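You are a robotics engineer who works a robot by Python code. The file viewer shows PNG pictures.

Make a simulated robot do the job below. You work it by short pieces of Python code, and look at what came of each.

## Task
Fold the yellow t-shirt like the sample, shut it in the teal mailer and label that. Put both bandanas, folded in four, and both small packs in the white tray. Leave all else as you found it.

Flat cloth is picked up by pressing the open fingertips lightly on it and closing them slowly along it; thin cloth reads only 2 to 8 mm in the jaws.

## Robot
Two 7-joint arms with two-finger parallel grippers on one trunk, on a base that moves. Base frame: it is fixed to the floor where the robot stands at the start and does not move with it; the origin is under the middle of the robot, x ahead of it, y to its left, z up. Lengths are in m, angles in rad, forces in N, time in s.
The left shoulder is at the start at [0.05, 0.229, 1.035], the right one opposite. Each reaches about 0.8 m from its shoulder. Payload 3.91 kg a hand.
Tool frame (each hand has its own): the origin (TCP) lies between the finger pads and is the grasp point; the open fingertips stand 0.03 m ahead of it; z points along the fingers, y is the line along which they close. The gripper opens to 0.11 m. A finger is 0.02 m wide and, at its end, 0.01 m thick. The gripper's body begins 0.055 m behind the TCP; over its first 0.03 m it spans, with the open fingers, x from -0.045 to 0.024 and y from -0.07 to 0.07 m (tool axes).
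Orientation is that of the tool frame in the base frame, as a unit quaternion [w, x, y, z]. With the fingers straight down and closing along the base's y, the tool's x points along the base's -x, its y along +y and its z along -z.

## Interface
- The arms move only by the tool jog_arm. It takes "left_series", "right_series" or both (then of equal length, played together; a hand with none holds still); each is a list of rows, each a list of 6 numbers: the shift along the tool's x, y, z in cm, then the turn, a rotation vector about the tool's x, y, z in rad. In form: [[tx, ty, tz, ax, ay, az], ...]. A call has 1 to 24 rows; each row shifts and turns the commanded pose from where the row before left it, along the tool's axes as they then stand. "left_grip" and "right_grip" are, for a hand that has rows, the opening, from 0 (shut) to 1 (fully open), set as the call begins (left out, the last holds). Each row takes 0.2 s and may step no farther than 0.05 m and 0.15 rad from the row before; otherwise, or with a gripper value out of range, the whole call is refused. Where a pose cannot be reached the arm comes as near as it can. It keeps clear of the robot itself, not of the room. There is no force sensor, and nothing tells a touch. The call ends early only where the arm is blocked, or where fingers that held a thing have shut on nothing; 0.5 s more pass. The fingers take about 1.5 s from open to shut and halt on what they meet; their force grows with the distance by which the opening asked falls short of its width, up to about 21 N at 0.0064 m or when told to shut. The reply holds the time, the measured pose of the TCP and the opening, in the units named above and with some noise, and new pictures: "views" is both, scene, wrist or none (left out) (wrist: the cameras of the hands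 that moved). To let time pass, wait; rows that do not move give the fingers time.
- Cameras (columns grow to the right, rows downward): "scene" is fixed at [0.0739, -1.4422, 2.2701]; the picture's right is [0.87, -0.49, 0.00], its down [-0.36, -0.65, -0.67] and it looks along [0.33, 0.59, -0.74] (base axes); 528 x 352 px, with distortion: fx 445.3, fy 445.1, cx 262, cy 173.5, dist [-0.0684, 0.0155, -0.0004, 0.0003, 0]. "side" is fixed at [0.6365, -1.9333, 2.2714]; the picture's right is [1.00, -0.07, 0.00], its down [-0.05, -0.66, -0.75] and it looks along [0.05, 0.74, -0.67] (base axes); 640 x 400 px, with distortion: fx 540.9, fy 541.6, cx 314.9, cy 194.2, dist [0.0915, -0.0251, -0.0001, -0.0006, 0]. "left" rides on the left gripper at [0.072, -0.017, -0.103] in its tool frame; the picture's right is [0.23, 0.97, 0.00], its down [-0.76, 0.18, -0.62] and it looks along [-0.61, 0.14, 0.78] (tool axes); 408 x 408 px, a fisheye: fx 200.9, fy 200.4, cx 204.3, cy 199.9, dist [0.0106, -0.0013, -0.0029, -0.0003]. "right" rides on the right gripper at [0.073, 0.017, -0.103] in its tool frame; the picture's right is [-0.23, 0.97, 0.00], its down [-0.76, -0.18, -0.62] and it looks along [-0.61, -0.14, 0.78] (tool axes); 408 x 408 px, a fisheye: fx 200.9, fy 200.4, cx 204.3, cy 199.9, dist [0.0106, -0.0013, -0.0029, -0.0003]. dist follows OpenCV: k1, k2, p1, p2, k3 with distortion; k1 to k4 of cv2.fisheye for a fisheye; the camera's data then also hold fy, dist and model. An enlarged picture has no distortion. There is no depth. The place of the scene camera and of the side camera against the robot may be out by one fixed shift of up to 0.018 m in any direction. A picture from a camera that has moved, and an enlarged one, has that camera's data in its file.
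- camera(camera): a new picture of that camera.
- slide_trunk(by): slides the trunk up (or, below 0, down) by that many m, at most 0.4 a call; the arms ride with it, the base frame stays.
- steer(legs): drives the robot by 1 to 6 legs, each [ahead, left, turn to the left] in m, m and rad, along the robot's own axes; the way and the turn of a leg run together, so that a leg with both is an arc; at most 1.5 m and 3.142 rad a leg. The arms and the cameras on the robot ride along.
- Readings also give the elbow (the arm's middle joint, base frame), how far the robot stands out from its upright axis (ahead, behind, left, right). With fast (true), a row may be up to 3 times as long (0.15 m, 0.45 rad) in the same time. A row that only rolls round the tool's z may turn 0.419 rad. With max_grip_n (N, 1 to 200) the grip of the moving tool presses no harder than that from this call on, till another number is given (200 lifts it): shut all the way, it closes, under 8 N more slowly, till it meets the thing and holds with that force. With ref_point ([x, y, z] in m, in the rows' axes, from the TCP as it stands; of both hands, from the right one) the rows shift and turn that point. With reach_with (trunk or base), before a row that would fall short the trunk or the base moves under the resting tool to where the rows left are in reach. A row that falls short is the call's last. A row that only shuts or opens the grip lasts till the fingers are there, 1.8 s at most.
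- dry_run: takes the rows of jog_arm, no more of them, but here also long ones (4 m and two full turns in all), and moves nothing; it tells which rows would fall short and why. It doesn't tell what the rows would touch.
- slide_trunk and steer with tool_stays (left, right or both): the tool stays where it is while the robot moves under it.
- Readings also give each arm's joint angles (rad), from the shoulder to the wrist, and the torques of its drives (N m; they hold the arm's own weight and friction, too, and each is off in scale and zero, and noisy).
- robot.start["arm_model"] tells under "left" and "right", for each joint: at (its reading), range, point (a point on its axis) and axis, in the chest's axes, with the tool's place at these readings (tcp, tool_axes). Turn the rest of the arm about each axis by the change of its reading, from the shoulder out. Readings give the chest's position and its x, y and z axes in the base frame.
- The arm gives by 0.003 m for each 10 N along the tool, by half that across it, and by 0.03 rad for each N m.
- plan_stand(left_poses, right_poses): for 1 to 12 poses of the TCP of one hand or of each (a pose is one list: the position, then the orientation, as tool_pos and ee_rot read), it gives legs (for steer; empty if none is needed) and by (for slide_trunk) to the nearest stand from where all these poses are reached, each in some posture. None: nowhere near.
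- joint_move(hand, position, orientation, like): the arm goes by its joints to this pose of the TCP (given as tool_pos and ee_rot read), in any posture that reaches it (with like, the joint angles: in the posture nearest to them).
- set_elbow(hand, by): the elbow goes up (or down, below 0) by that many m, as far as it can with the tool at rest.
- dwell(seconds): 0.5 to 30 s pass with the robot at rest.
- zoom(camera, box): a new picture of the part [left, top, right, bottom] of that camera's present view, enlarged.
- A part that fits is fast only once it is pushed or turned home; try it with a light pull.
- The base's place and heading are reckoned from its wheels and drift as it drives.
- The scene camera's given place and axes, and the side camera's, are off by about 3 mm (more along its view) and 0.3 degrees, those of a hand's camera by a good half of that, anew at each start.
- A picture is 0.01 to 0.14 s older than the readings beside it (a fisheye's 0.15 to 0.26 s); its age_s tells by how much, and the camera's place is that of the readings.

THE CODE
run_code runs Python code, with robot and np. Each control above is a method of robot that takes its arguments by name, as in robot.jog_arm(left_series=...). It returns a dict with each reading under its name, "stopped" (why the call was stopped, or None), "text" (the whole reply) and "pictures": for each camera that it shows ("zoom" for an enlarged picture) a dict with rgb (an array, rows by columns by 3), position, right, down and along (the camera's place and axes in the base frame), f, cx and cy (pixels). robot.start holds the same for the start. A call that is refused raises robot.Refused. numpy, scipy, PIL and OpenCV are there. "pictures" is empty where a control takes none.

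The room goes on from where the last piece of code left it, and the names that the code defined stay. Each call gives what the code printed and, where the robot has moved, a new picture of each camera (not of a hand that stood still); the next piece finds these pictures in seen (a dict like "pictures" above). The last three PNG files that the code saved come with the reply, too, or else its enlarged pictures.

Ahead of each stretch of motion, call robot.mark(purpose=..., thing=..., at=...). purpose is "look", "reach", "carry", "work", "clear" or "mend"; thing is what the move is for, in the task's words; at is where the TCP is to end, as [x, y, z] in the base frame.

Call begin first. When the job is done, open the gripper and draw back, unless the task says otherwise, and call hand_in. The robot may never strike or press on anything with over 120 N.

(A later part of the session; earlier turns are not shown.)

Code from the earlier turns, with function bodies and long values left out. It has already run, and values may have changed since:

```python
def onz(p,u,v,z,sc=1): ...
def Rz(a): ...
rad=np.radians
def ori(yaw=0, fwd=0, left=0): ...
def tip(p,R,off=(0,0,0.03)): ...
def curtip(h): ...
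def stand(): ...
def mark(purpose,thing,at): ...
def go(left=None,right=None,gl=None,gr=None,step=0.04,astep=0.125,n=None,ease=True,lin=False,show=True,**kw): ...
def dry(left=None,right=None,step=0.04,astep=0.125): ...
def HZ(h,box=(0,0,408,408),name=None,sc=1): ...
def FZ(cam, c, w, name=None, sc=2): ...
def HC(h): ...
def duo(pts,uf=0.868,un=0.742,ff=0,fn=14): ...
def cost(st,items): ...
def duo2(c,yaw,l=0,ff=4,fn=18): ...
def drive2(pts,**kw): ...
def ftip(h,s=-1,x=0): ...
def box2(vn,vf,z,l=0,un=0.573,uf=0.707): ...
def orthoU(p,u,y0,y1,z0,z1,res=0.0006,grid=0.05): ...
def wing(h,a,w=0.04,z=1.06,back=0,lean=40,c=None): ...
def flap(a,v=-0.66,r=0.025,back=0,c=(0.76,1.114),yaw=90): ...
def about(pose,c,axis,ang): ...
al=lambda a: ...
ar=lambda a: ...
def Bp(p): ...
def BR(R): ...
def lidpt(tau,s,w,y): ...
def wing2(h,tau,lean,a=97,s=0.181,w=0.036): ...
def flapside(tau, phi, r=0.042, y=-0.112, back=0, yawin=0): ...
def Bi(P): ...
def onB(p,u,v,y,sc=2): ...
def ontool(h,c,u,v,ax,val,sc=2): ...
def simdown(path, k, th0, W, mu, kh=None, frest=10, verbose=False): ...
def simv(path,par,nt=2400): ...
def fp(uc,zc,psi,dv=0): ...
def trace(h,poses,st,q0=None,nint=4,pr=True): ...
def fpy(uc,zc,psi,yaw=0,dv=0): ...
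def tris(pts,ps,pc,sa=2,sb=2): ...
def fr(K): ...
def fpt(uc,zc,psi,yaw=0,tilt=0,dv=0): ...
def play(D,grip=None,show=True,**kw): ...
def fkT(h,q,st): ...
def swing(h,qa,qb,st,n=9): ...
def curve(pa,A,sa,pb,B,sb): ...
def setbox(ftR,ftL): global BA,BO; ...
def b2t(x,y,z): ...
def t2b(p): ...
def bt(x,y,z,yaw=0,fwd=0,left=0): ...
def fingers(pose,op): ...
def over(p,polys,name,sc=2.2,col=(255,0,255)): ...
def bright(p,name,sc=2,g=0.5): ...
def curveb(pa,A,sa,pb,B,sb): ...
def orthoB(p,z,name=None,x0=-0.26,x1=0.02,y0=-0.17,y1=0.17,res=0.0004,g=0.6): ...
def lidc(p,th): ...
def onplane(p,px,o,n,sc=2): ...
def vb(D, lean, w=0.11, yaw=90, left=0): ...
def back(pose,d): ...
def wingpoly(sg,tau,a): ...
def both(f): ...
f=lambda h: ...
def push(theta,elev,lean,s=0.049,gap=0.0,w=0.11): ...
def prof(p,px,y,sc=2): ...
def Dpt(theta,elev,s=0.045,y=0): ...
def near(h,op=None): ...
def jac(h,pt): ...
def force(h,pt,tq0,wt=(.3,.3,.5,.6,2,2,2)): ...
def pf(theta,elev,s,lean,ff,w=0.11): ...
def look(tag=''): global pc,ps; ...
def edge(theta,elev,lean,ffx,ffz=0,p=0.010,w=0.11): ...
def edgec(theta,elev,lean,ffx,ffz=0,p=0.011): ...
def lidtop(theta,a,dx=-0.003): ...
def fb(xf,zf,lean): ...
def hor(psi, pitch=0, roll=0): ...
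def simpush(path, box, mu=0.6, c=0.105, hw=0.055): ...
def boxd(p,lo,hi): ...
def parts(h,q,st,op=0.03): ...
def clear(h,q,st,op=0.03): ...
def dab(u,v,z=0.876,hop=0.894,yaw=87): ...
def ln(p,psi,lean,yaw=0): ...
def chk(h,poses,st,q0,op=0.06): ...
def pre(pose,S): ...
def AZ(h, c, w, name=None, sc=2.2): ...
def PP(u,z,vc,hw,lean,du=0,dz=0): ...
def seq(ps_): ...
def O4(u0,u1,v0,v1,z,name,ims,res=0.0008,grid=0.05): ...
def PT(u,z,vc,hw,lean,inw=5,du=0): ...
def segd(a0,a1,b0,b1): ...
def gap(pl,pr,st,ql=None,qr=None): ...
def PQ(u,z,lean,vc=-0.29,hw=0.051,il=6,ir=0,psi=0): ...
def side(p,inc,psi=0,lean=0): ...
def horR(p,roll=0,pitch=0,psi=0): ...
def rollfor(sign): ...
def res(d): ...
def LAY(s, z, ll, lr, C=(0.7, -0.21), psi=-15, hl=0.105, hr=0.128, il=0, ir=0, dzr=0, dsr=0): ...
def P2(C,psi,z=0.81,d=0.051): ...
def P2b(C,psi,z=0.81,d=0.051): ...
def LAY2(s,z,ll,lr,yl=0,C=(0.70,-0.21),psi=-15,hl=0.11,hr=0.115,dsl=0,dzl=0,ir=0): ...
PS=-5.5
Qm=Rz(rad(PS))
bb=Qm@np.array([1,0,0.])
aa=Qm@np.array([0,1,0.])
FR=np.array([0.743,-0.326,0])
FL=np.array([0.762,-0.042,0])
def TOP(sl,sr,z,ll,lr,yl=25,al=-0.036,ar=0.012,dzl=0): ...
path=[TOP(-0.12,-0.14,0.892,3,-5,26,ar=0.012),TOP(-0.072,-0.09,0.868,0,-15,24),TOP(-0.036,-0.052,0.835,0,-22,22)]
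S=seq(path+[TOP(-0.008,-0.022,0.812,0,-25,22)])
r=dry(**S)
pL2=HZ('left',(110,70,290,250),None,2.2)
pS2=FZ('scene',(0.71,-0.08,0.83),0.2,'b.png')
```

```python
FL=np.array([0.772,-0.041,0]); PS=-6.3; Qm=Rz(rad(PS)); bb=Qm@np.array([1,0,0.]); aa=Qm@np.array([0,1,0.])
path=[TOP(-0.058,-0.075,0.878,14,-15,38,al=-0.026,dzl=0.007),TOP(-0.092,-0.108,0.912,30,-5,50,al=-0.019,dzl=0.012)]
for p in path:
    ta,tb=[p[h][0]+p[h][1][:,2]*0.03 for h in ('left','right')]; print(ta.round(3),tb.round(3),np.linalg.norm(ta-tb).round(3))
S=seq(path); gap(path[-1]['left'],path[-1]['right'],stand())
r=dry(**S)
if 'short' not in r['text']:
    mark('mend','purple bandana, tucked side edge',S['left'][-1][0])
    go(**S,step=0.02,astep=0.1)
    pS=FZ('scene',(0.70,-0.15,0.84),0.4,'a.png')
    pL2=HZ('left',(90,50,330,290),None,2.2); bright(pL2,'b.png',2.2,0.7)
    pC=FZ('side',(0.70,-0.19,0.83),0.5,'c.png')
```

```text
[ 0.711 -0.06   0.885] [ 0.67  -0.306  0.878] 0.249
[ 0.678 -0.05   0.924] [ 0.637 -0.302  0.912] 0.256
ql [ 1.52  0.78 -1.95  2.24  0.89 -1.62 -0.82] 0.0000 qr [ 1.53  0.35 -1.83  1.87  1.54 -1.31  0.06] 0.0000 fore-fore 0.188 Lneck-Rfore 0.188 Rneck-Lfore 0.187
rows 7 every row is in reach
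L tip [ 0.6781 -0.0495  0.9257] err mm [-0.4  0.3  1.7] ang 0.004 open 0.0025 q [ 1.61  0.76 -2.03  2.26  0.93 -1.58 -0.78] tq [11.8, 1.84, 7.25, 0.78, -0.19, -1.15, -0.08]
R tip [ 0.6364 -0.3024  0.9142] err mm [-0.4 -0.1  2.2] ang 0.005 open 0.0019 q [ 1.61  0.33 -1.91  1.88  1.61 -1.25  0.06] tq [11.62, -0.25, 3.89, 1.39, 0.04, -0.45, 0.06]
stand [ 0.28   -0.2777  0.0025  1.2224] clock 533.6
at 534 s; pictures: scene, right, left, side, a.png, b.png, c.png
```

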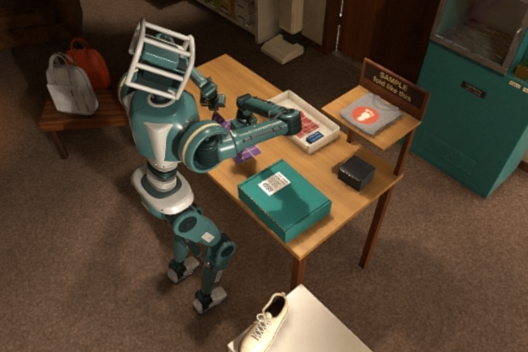

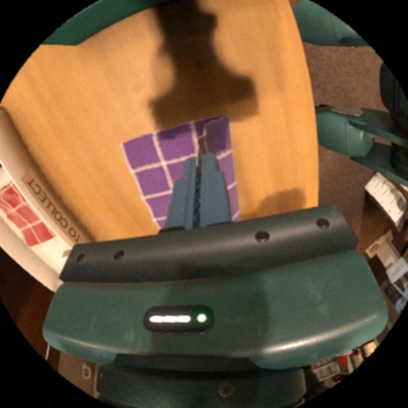

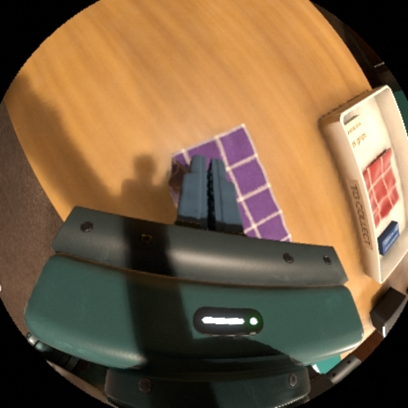

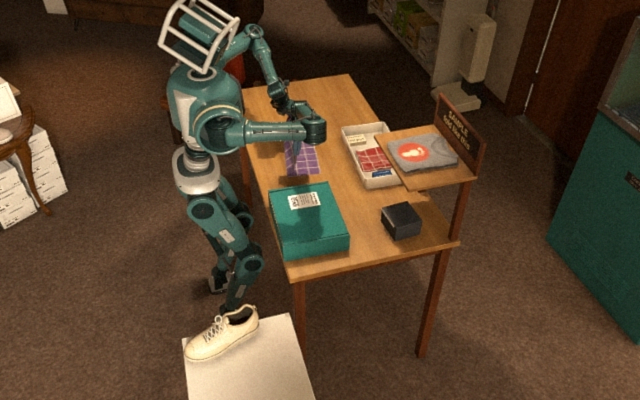

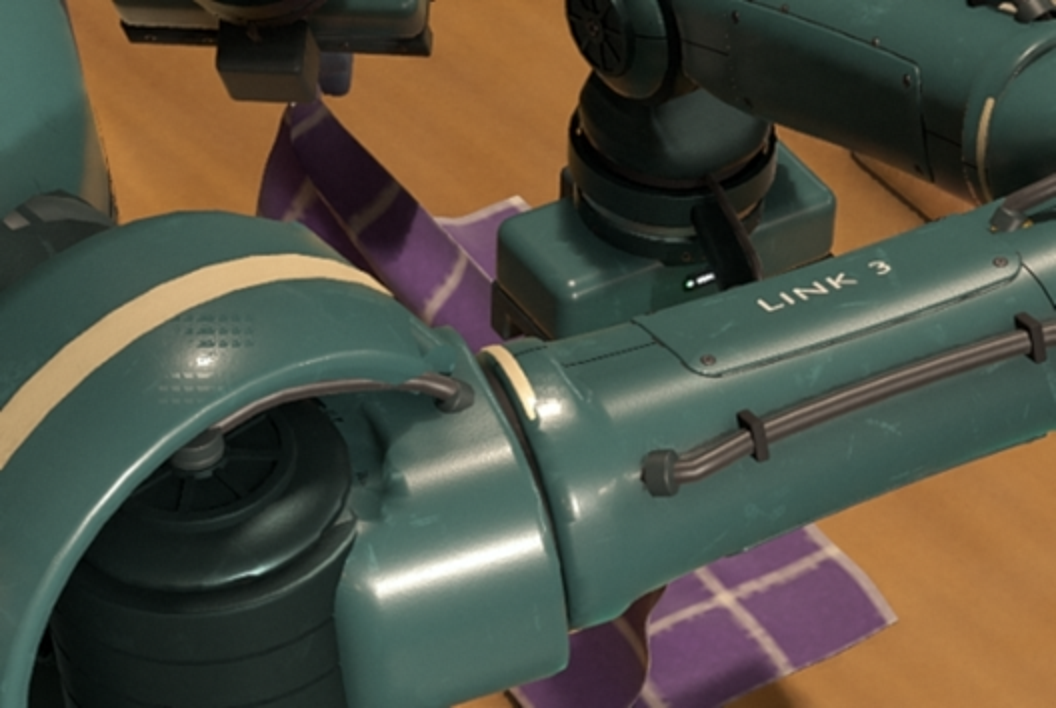

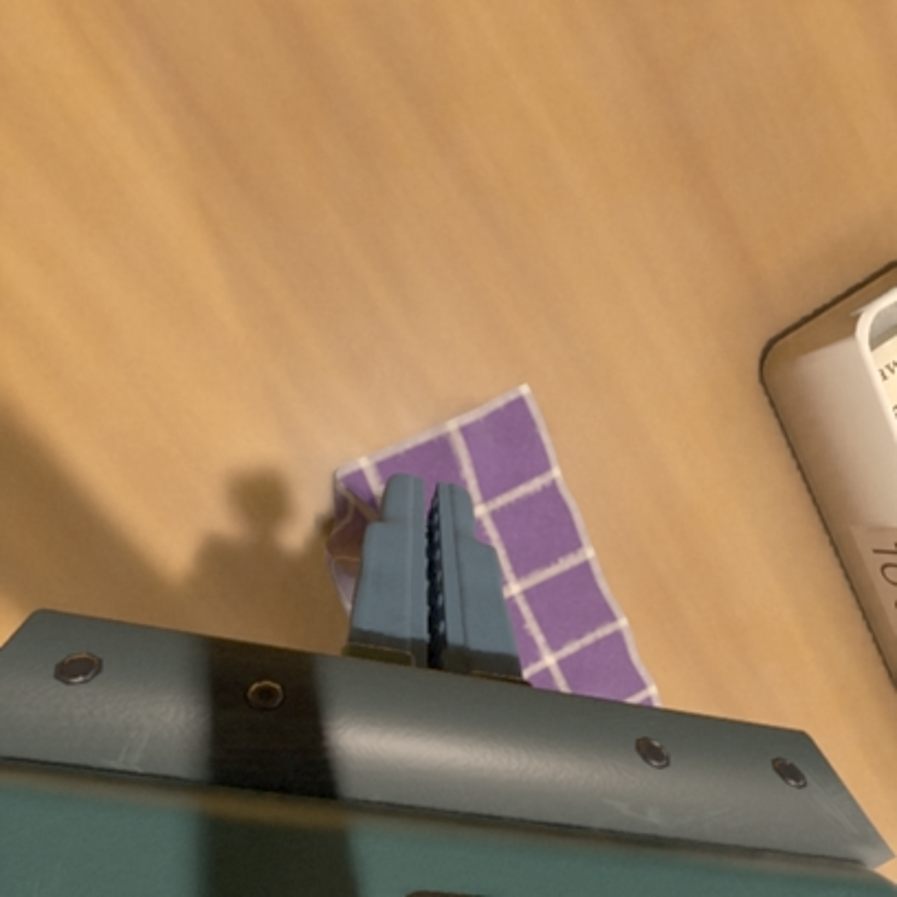

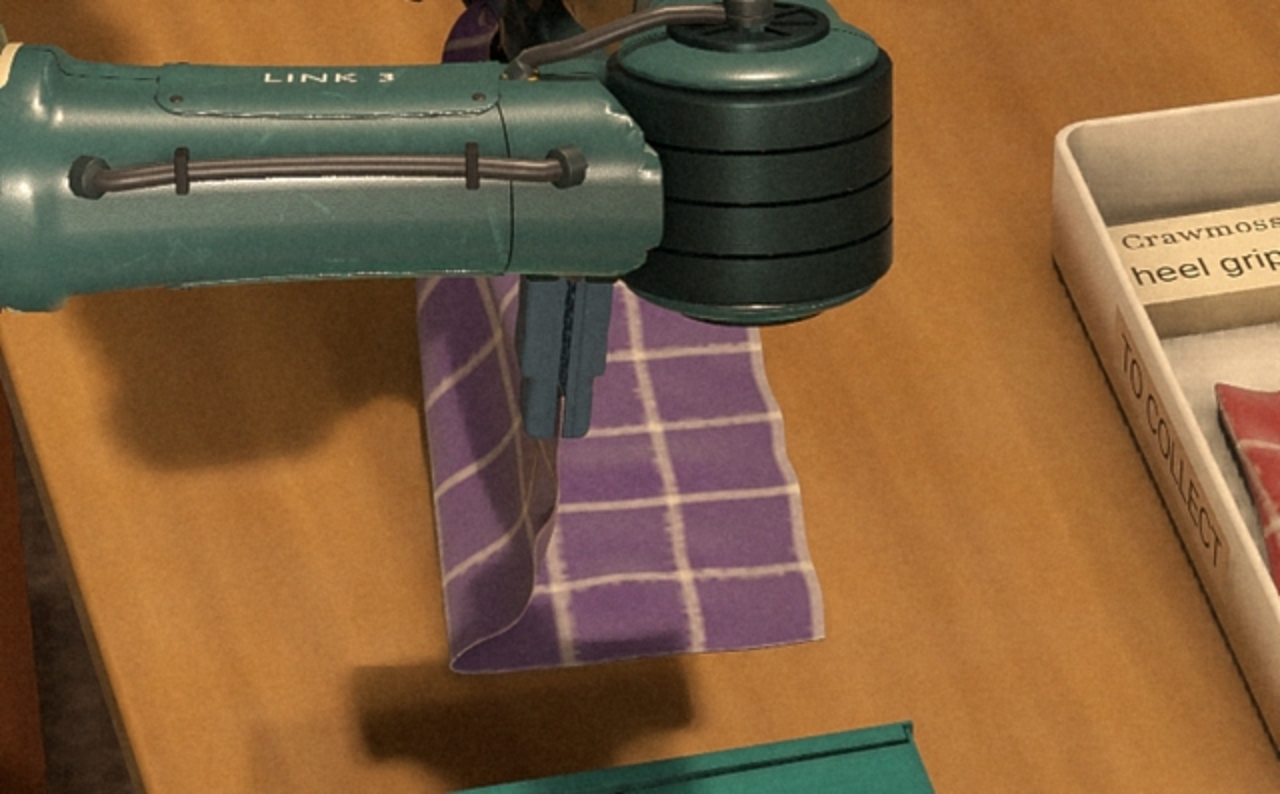

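```python
pL2=HZ('left',(150,125,220,195),None,2.2); bright(pL2,'b.png',2.2,0.6)
pS2=FZ('scene',(0.66,-0.06,0.89),0.16,None); bright(pS2,'a.png',2,0.6)
```

```text
at 534 s; pictures: b.png, a.png
```

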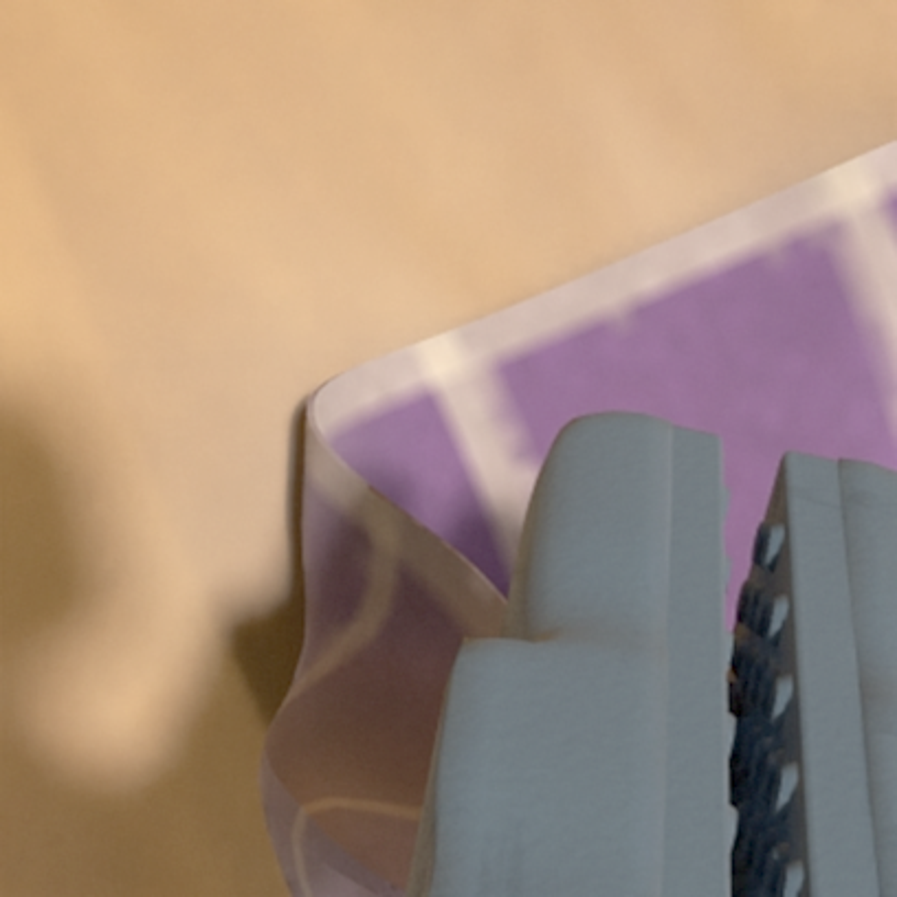

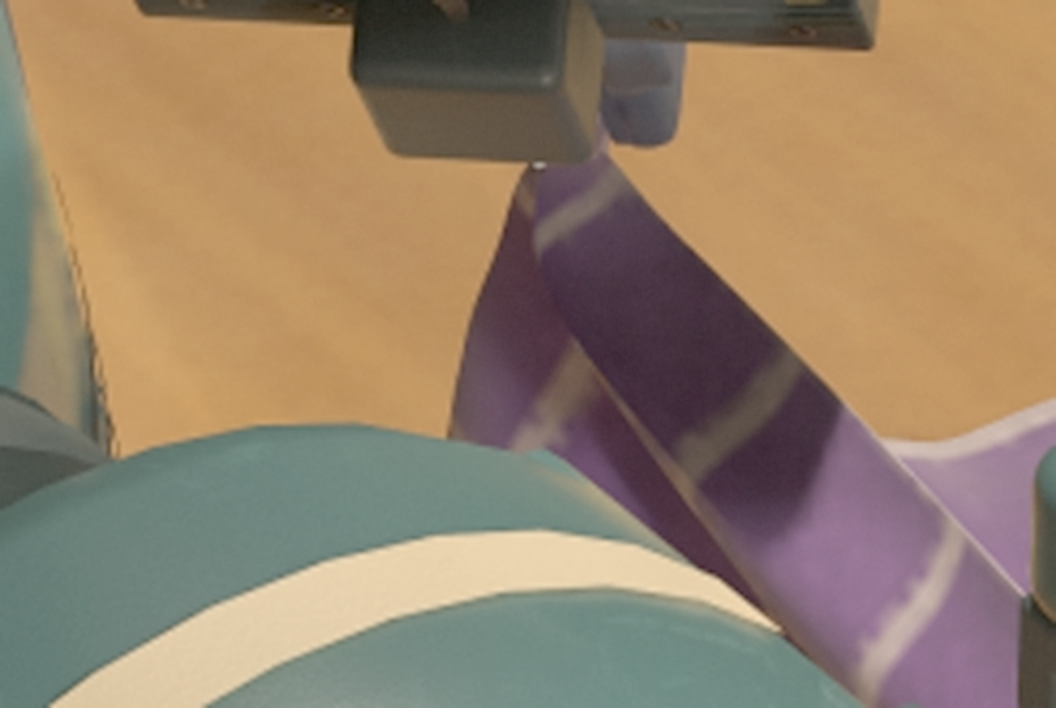

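```python
path=[TOP(-0.122,-0.118,0.905,26,-3,58,al=-0.019,dzl=0.007),TOP(-0.14,-0.125,0.893,22,-3,62,al=-0.019,dzl=-0.003)]
for p in path:
    ta,tb=[p[h][0]+p[h][1][:,2]*0.03 for h in ('left','right')]; print(ta.round(3),tb.round(3),np.linalg.norm(ta-tb).round(3))
S=seq(path); gap(path[-1]['left'],path[-1]['right'],stand())
r=dry(**S)
if 'short' not in r['text']:
    go(**S,step=0.015,astep=0.1)
    pS=FZ('scene',(0.68,-0.15,0.84),0.4,'a.png')
    pL2=HZ('left',(110,70,290,250),None,2.2); bright(pL2,'b.png',2.2,0.7)
    pC=FZ('side',(0.70,-0.19,0.83),0.5,'c.png')
```

```text
[ 0.649 -0.046  0.912] [ 0.627 -0.301  0.905] 0.256
[ 0.631 -0.045  0.89 ] [ 0.62  -0.3    0.893] 0.256
ql [ 1.52  0.82 -2.03  2.28  0.98 -1.54 -0.6 ] 0.0000 qr [ 1.58  0.31 -1.95  1.93  1.5  -1.21  0.16] 0.0000 fore-fore 0.196 Lneck-Rfore 0.196 Rneck-Lfore 0.194
rows 4 every row is in reach
L tip [ 0.6307 -0.0448  0.8907] err mm [-0.  -0.2  0.7] ang 0.003 open 0.0022 q [ 1.51  0.82 -2.01  2.28  0.98 -1.55 -0.6 ] tq [10.76, 2.17, 6.68, 1.48, -0.05, -1.03, -0.03]
R tip [ 0.6191 -0.3009  0.8957] err mm [-0.7 -0.5  2.6] ang 0.008 open 0.0019 q [ 1.59  0.32 -1.94  1.94  1.51 -1.22  0.16] tq [11.25, -0.89, 4.02, 1.26, 0.1, -0.45, 0.09]
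stand [ 0.28   -0.2777  0.0025  1.2224] clock 535.6
at 536 s; pictures: scene, right, left, side, a.png, b.png, c.png
```

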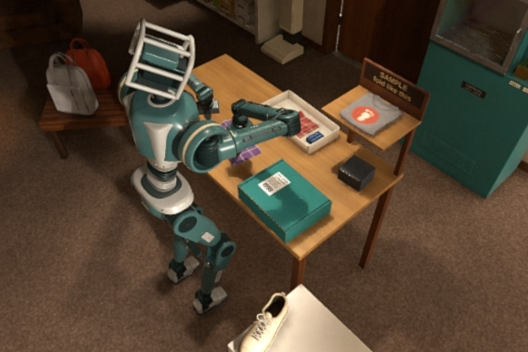

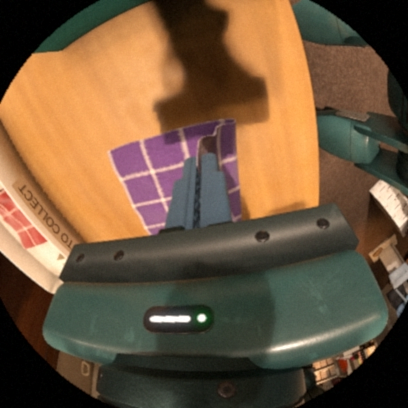

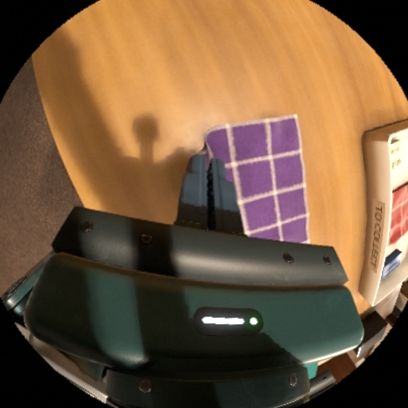

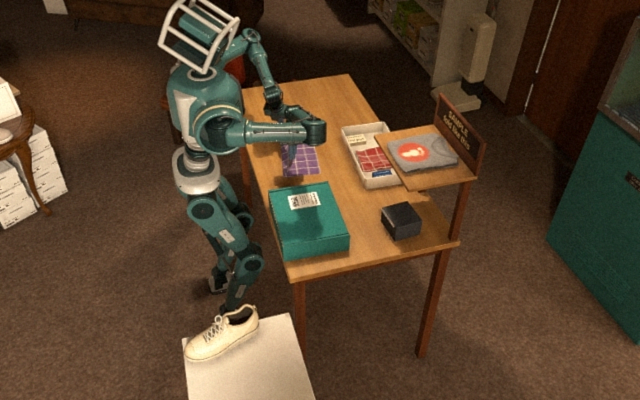

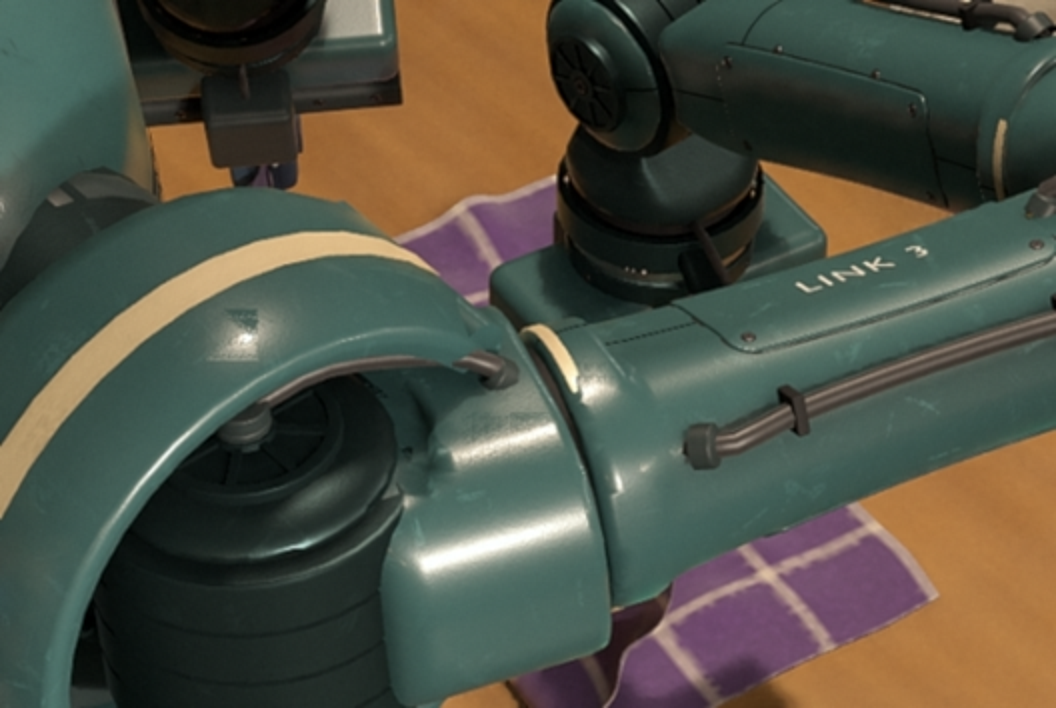

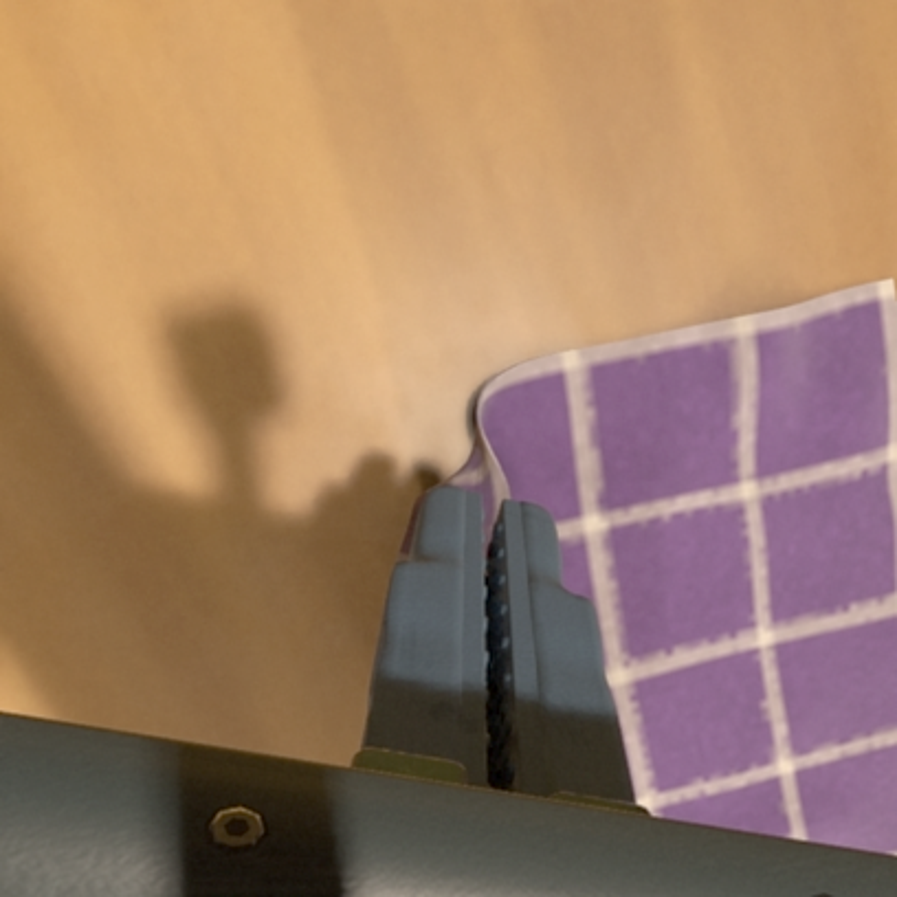

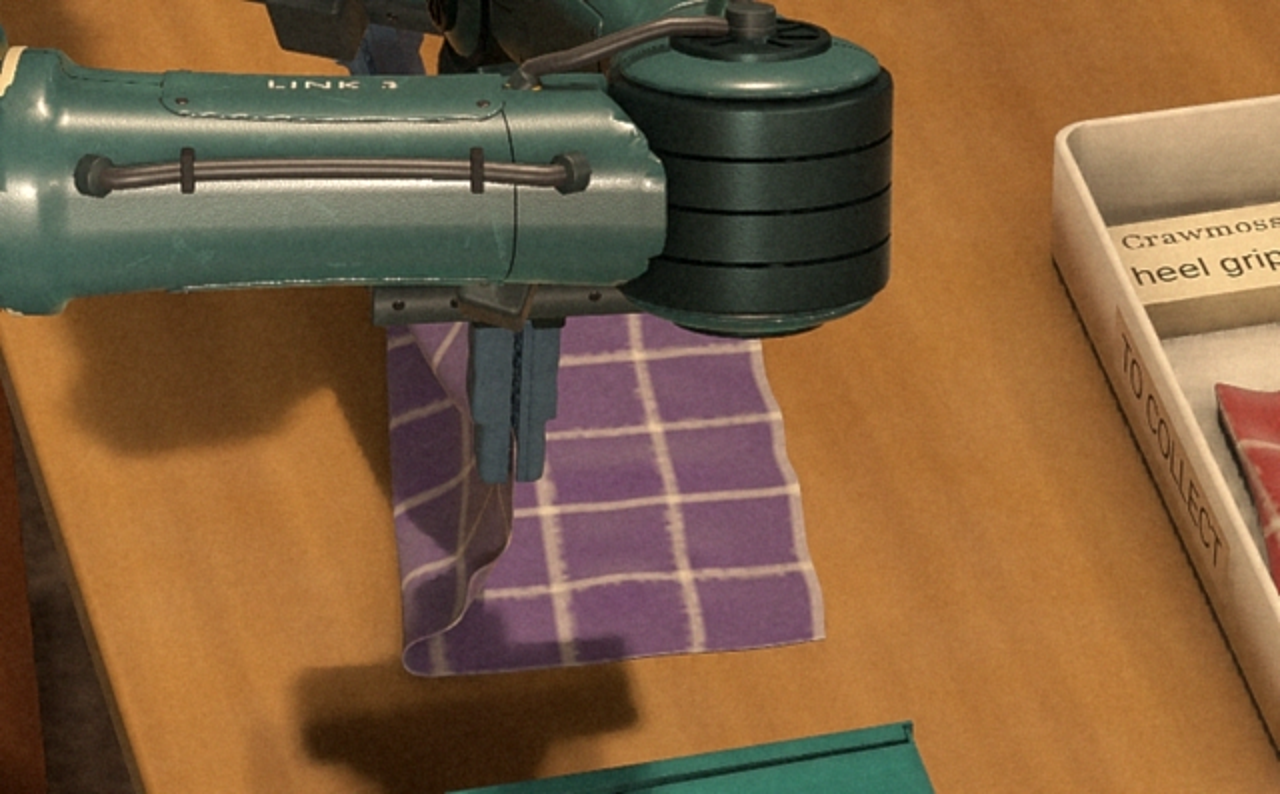

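```python
path=[TOP(-0.10,-0.09,0.875,14,-12,62,al=-0.020,dzl=0.005),TOP(-0.064,-0.055,0.845,3,-20,62,al=-0.021,dzl=0.011),TOP(-0.04,-0.027,0.818,-8,-25,62,al=-0.022,dzl=0.016)]
for p in path:
    ta,tb=[p[h][0]+p[h][1][:,2]*0.03 for h in ('left','right')]; print(ta.round(3),tb.round(3),np.linalg.norm(ta-tb).round(3))
S=seq(path); gap(path[-1]['left'],path[-1]['right'],stand())
r=dry(**S)
if 'short' not in r['text']:
    mark('work','purple bandana, first fold',S['right'][-1][0])
    go(**S,step=0.018,astep=0.1)
    pS=FZ('scene',(0.70,-0.17,0.81),0.45,'a.png')
    pL2=HZ('left',(90,70,310,290),None,2.2); bright(pL2,'b.png',2.2,0.7)
    pC=FZ('side',(0.70,-0.19,0.81),0.5,None)
    pL=HC('left'); pR=HC('right')
    O4(0.54,0.84,-0.40,0.02,0.805,'c.png',[pS,pC,pL,pR],res=0.0007)
```

```text
[ 0.67 -0.05  0.88] [ 0.655 -0.304  0.875] 0.255
[ 0.706 -0.055  0.856] [ 0.69  -0.308  0.845] 0.254
[ 0.73  -0.058  0.834] [ 0.717 -0.311  0.818] 0.253
ql [ 1.31  0.81 -1.75  1.61  1.51 -1.18 -1.37] 0.0001 qr [ 1.28  0.15 -1.79  1.01  1.83 -1.44 -0.63] 0.0001 fore-fore 0.297 Lneck-Rfore 0.290 Rneck-Lfore 0.297
rows 6 every row is in reach
L tip [ 0.731  -0.0594  0.8349] err mm [ 1.1 -0.6  0.9] ang 0.014 open 0.0025 q [ 1.37  0.81 -1.84  1.62  1.55 -1.12 -1.36] tq [13.51, 5.17, 7.88, -0.48, -0.39, -0.9, 0.01]
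R tip [ 0.7157 -0.3106  0.8211] err mm [-1.7  0.2  3. ] ang 0.010 open 0.0019 q [ 1.3   0.15 -1.84  1.03  1.88 -1.41 -0.63] tq [13.73, 0.66, 2.46, 0.61, -0.23, -0.99, 0.03]
stand [ 0.28   -0.2777  0.0025  1.2249] clock 538.2
at 538 s; pictures: scene, right, left, side, a.png, b.png, c.png
```

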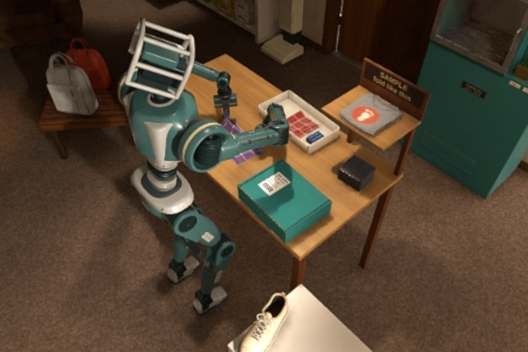

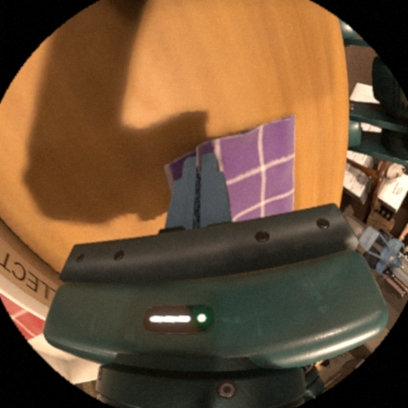

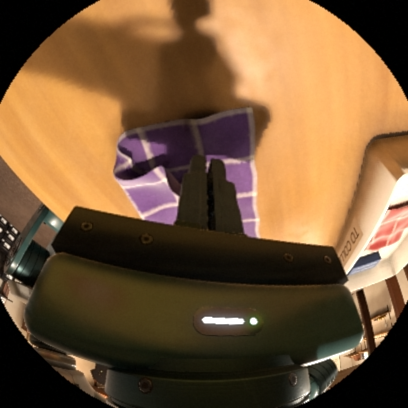

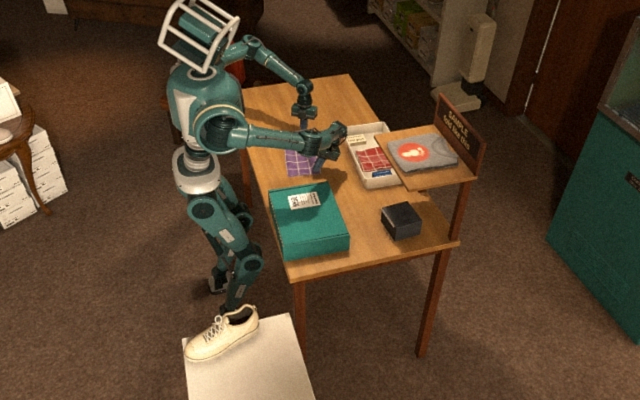

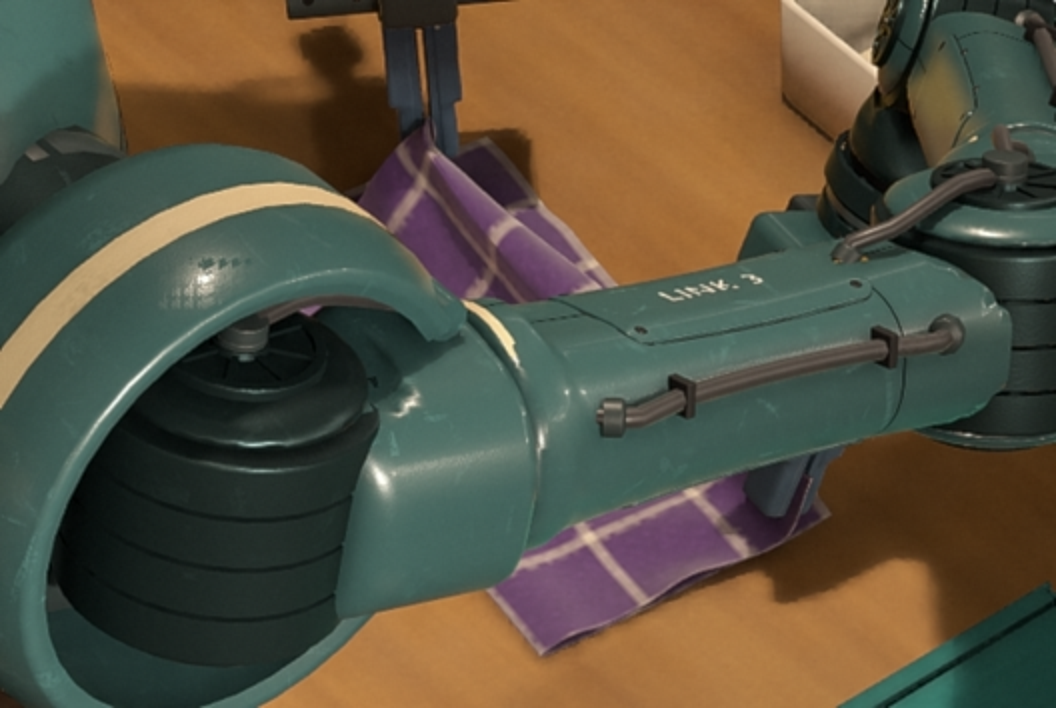

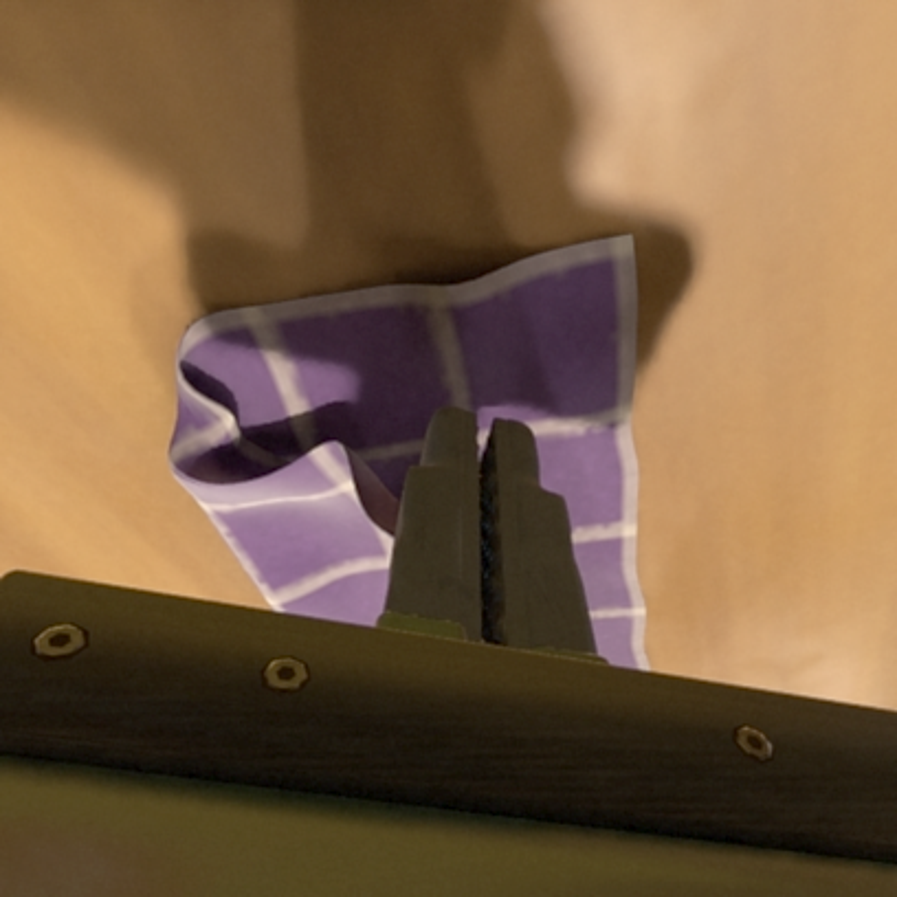

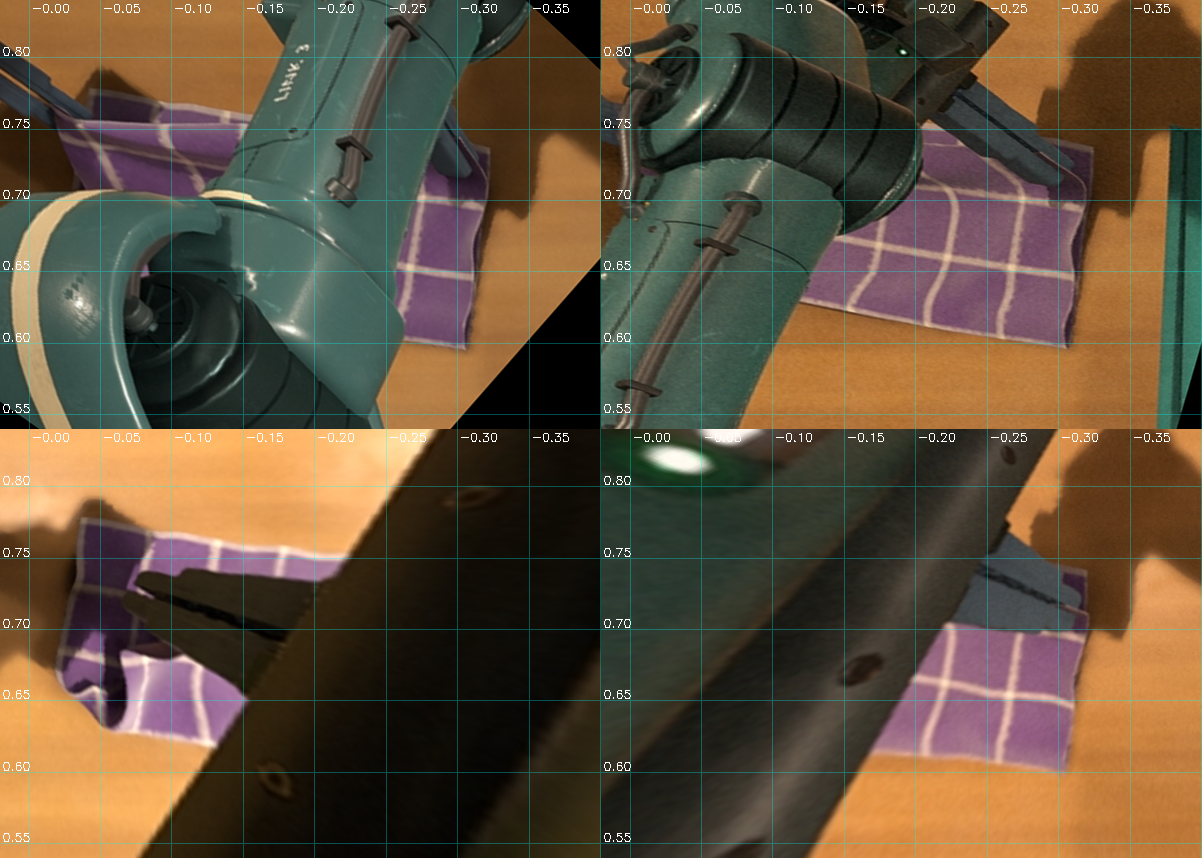

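```python
Wl=[TOP(-0.04,-0.027,0.818,-28,-25,58,al=-0.021,dzl=0.022)['left'],TOP(-0.038,-0.027,0.818,-50,-25,55,al=-0.019,dzl=0.02)['left']]
print(trace('left',Wl,stand())[0])
r=dry(left=Wl)
if 'short' not in r['text']:
    go(left=Wl,step=0.018,astep=0.1)
    pS=FZ('scene',(0.71,-0.09,0.82),0.28,'a.png')
    pL2=HZ('left',(70,70,330,330),None,2.2); bright(pL2,'b.png',2.2,0.6)
```

```text
[ 0.73  -0.057  0.84 ] [ 1.26  0.78 -1.7   1.32  1.95 -1.27 -1.84] 0.0000 elb [0.55 0.16 1.15]
    [ 0.732 -0.056  0.838] [ 1.13  0.58 -1.59  0.75  2.23 -1.64 -2.24] 0.0000 elb [0.57 0.1  1.11]
1.8307682602571952e-05
rows 7 every row is in reach
L tip [ 0.7331 -0.0596  0.8383] err mm [ 0.7 -3.7  0.3] ang 0.013 open 0.0025 q [ 1.13  0.59 -1.6   0.78  2.24 -1.61 -2.23] tq [16.7, 11.27, 5.0, -2.29, -0.6, -1.63, -0.21]
R tip [ 0.7154 -0.3065  0.8217] err mm [-1.9  4.   3.6] ang 0.020 open 0.0019 q [ 1.3   0.15 -1.84  1.03  1.88 -1.4  -0.64] tq [13.63, 3.71, 0.18, -0.56, -1.21, -1.96, 0.05]
stand [ 0.28   -0.2777  0.0025  1.2265] clock 540.5
at 541 s; pictures: scene, right, left, side, a.png, b.png
```

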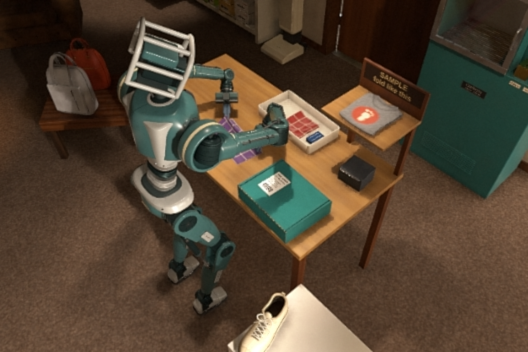

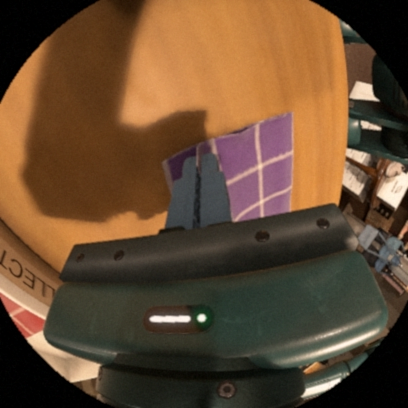

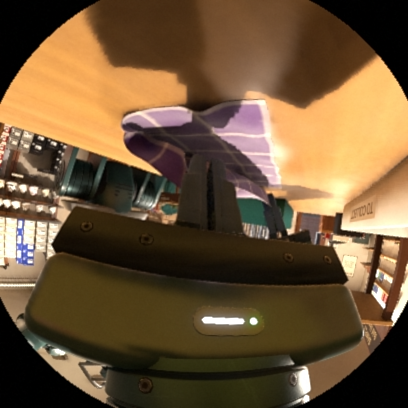

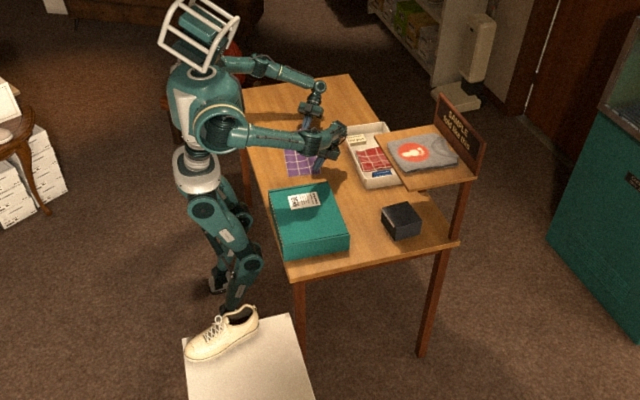

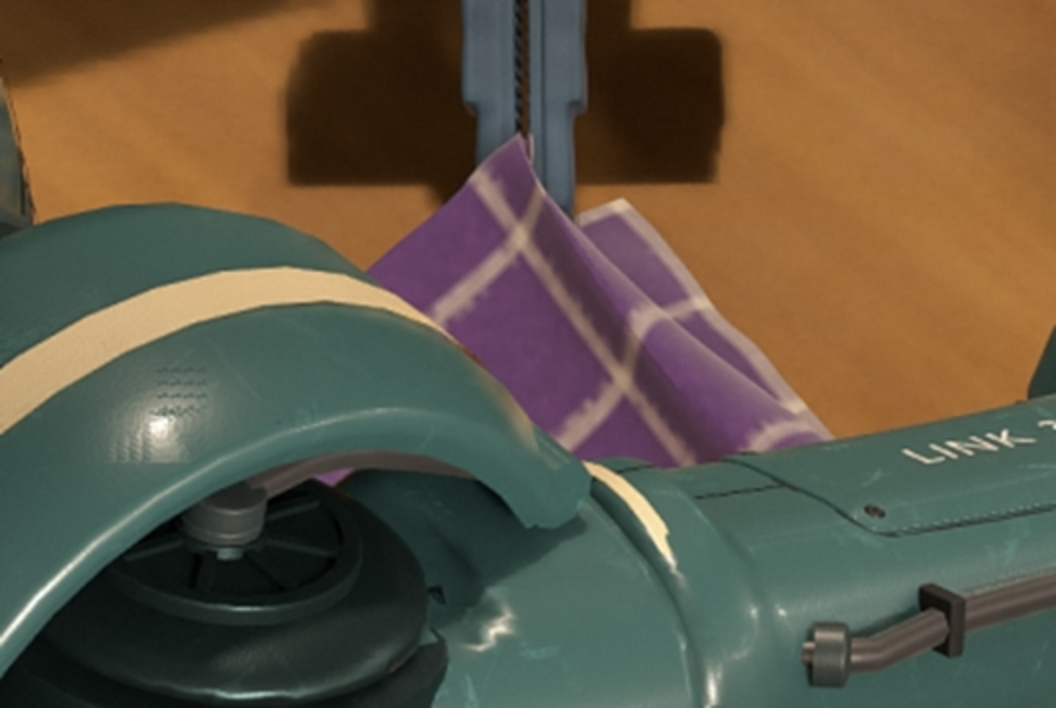

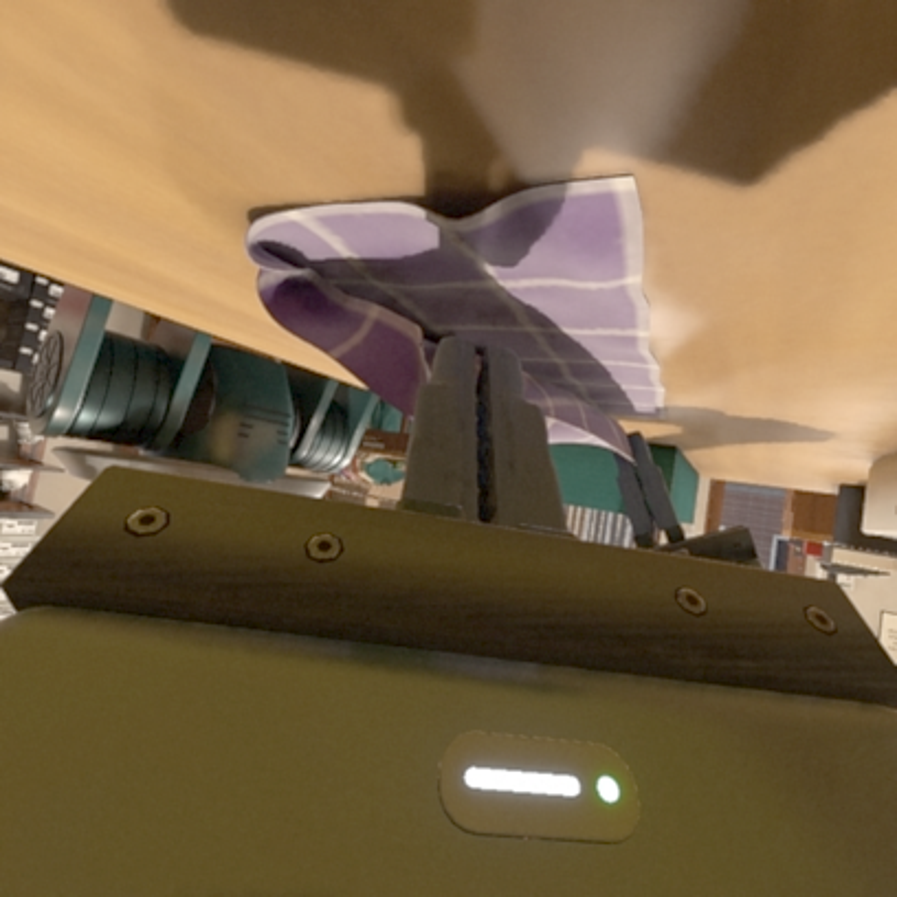

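```python
pL3=HZ('left',(115,100,215,200),None,2.2); bright(pL3,'b.png',2.2,0.5)
pS3=FZ('scene',(0.725,-0.06,0.84),0.12,None); bright(pS3,'a.png',2,0.7)
print(pL3['position'])
```

```text
[0.8169 0.0643 0.868 ]
at 541 s; pictures: b.png, a.png
```

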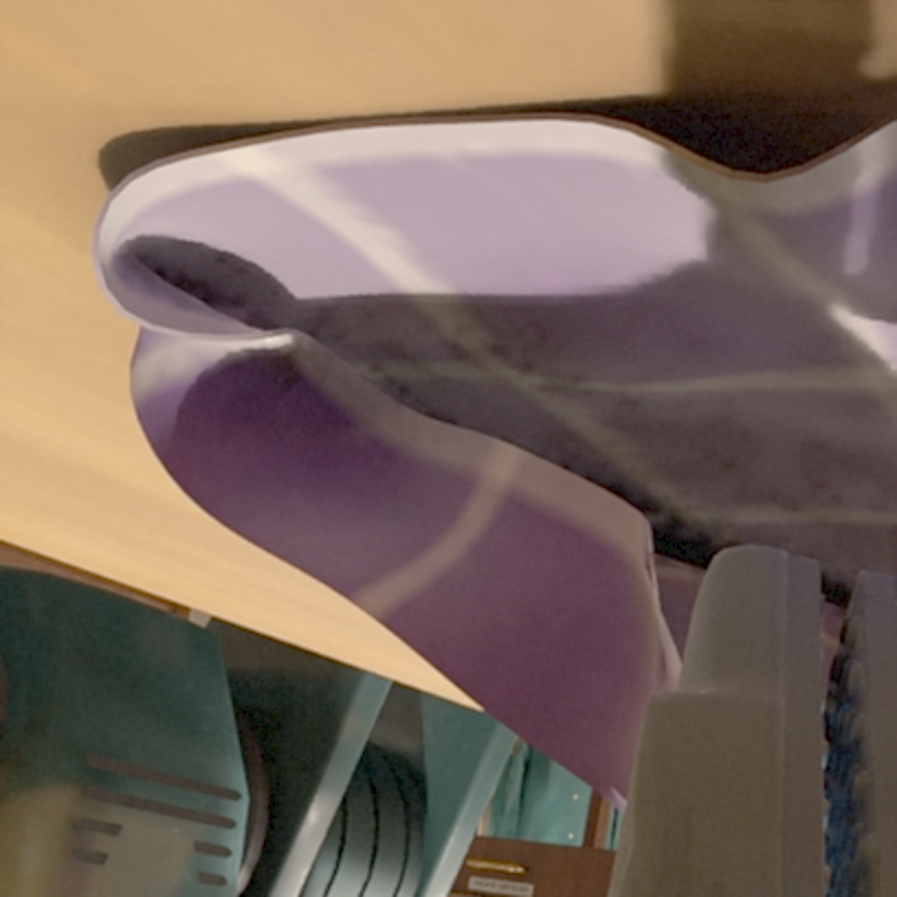

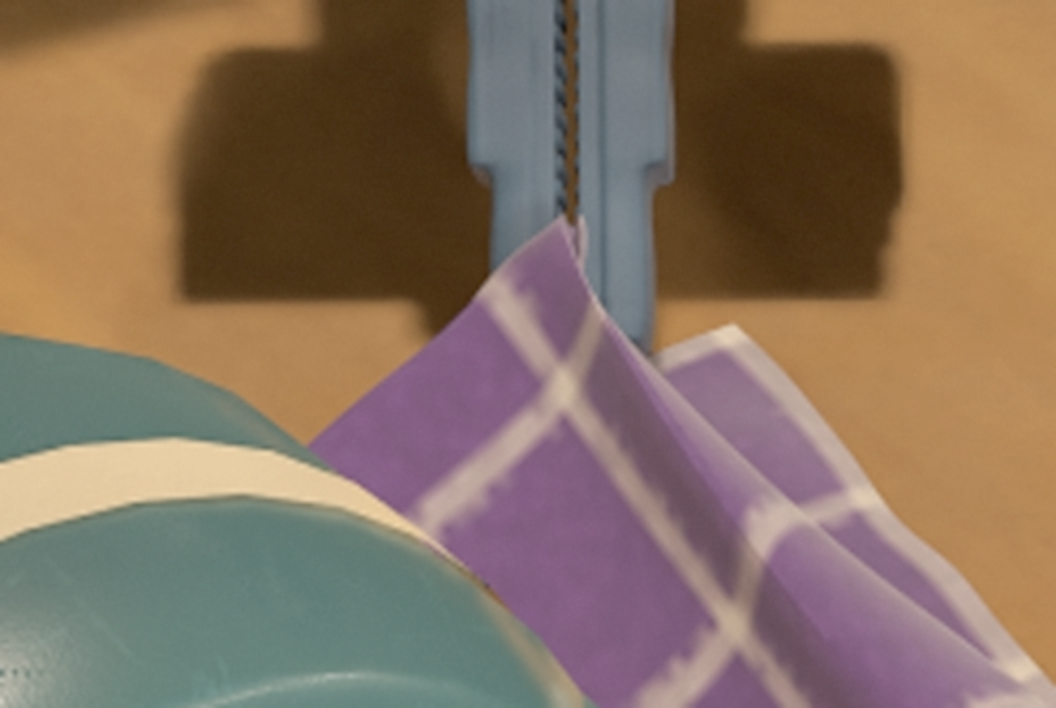

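```python
Wl=[TOP(-0.025,-0.027,0.818,-48,-25,55,al=-0.004,dzl=0.016)['left']]
r=dry(left=Wl)
if 'short' not in r['text']:
    go(left=Wl,step=0.003,astep=0.1,ease=False,max_grip_n=1.5)
    pS=FZ('scene',(0.72,-0.08,0.82),0.22,'a.png')
    pL2=HZ('left',(70,70,330,330),None,2.2); bright(pL2,'b.png',2.2,0.6)
```

```text
rows 1 every row is in reach
L tip [ 0.747  -0.0412  0.8353] err mm [0.2 1.  1.3] ang 0.004 open 0.0022 q [ 1.14  0.54 -1.6   0.65  2.21 -1.66 -2.29] tq [16.7, 4.19, 5.61, 0.54, 0.47, -0.83, 0.02]
R tip [ 0.716  -0.3124  0.82  ] err mm [-1.4 -1.3  1.9] ang 0.005 open 0.0019 q [ 1.3   0.15 -1.84  1.03  1.87 -1.41 -0.63] tq [14.83, -1.23, 3.35, 1.43, 0.3, -0.36, 0.07]
stand [ 0.28   -0.2777  0.0025  1.2265] clock 542.4
at 543 s; pictures: scene, right, left, side, a.png, b.png
```

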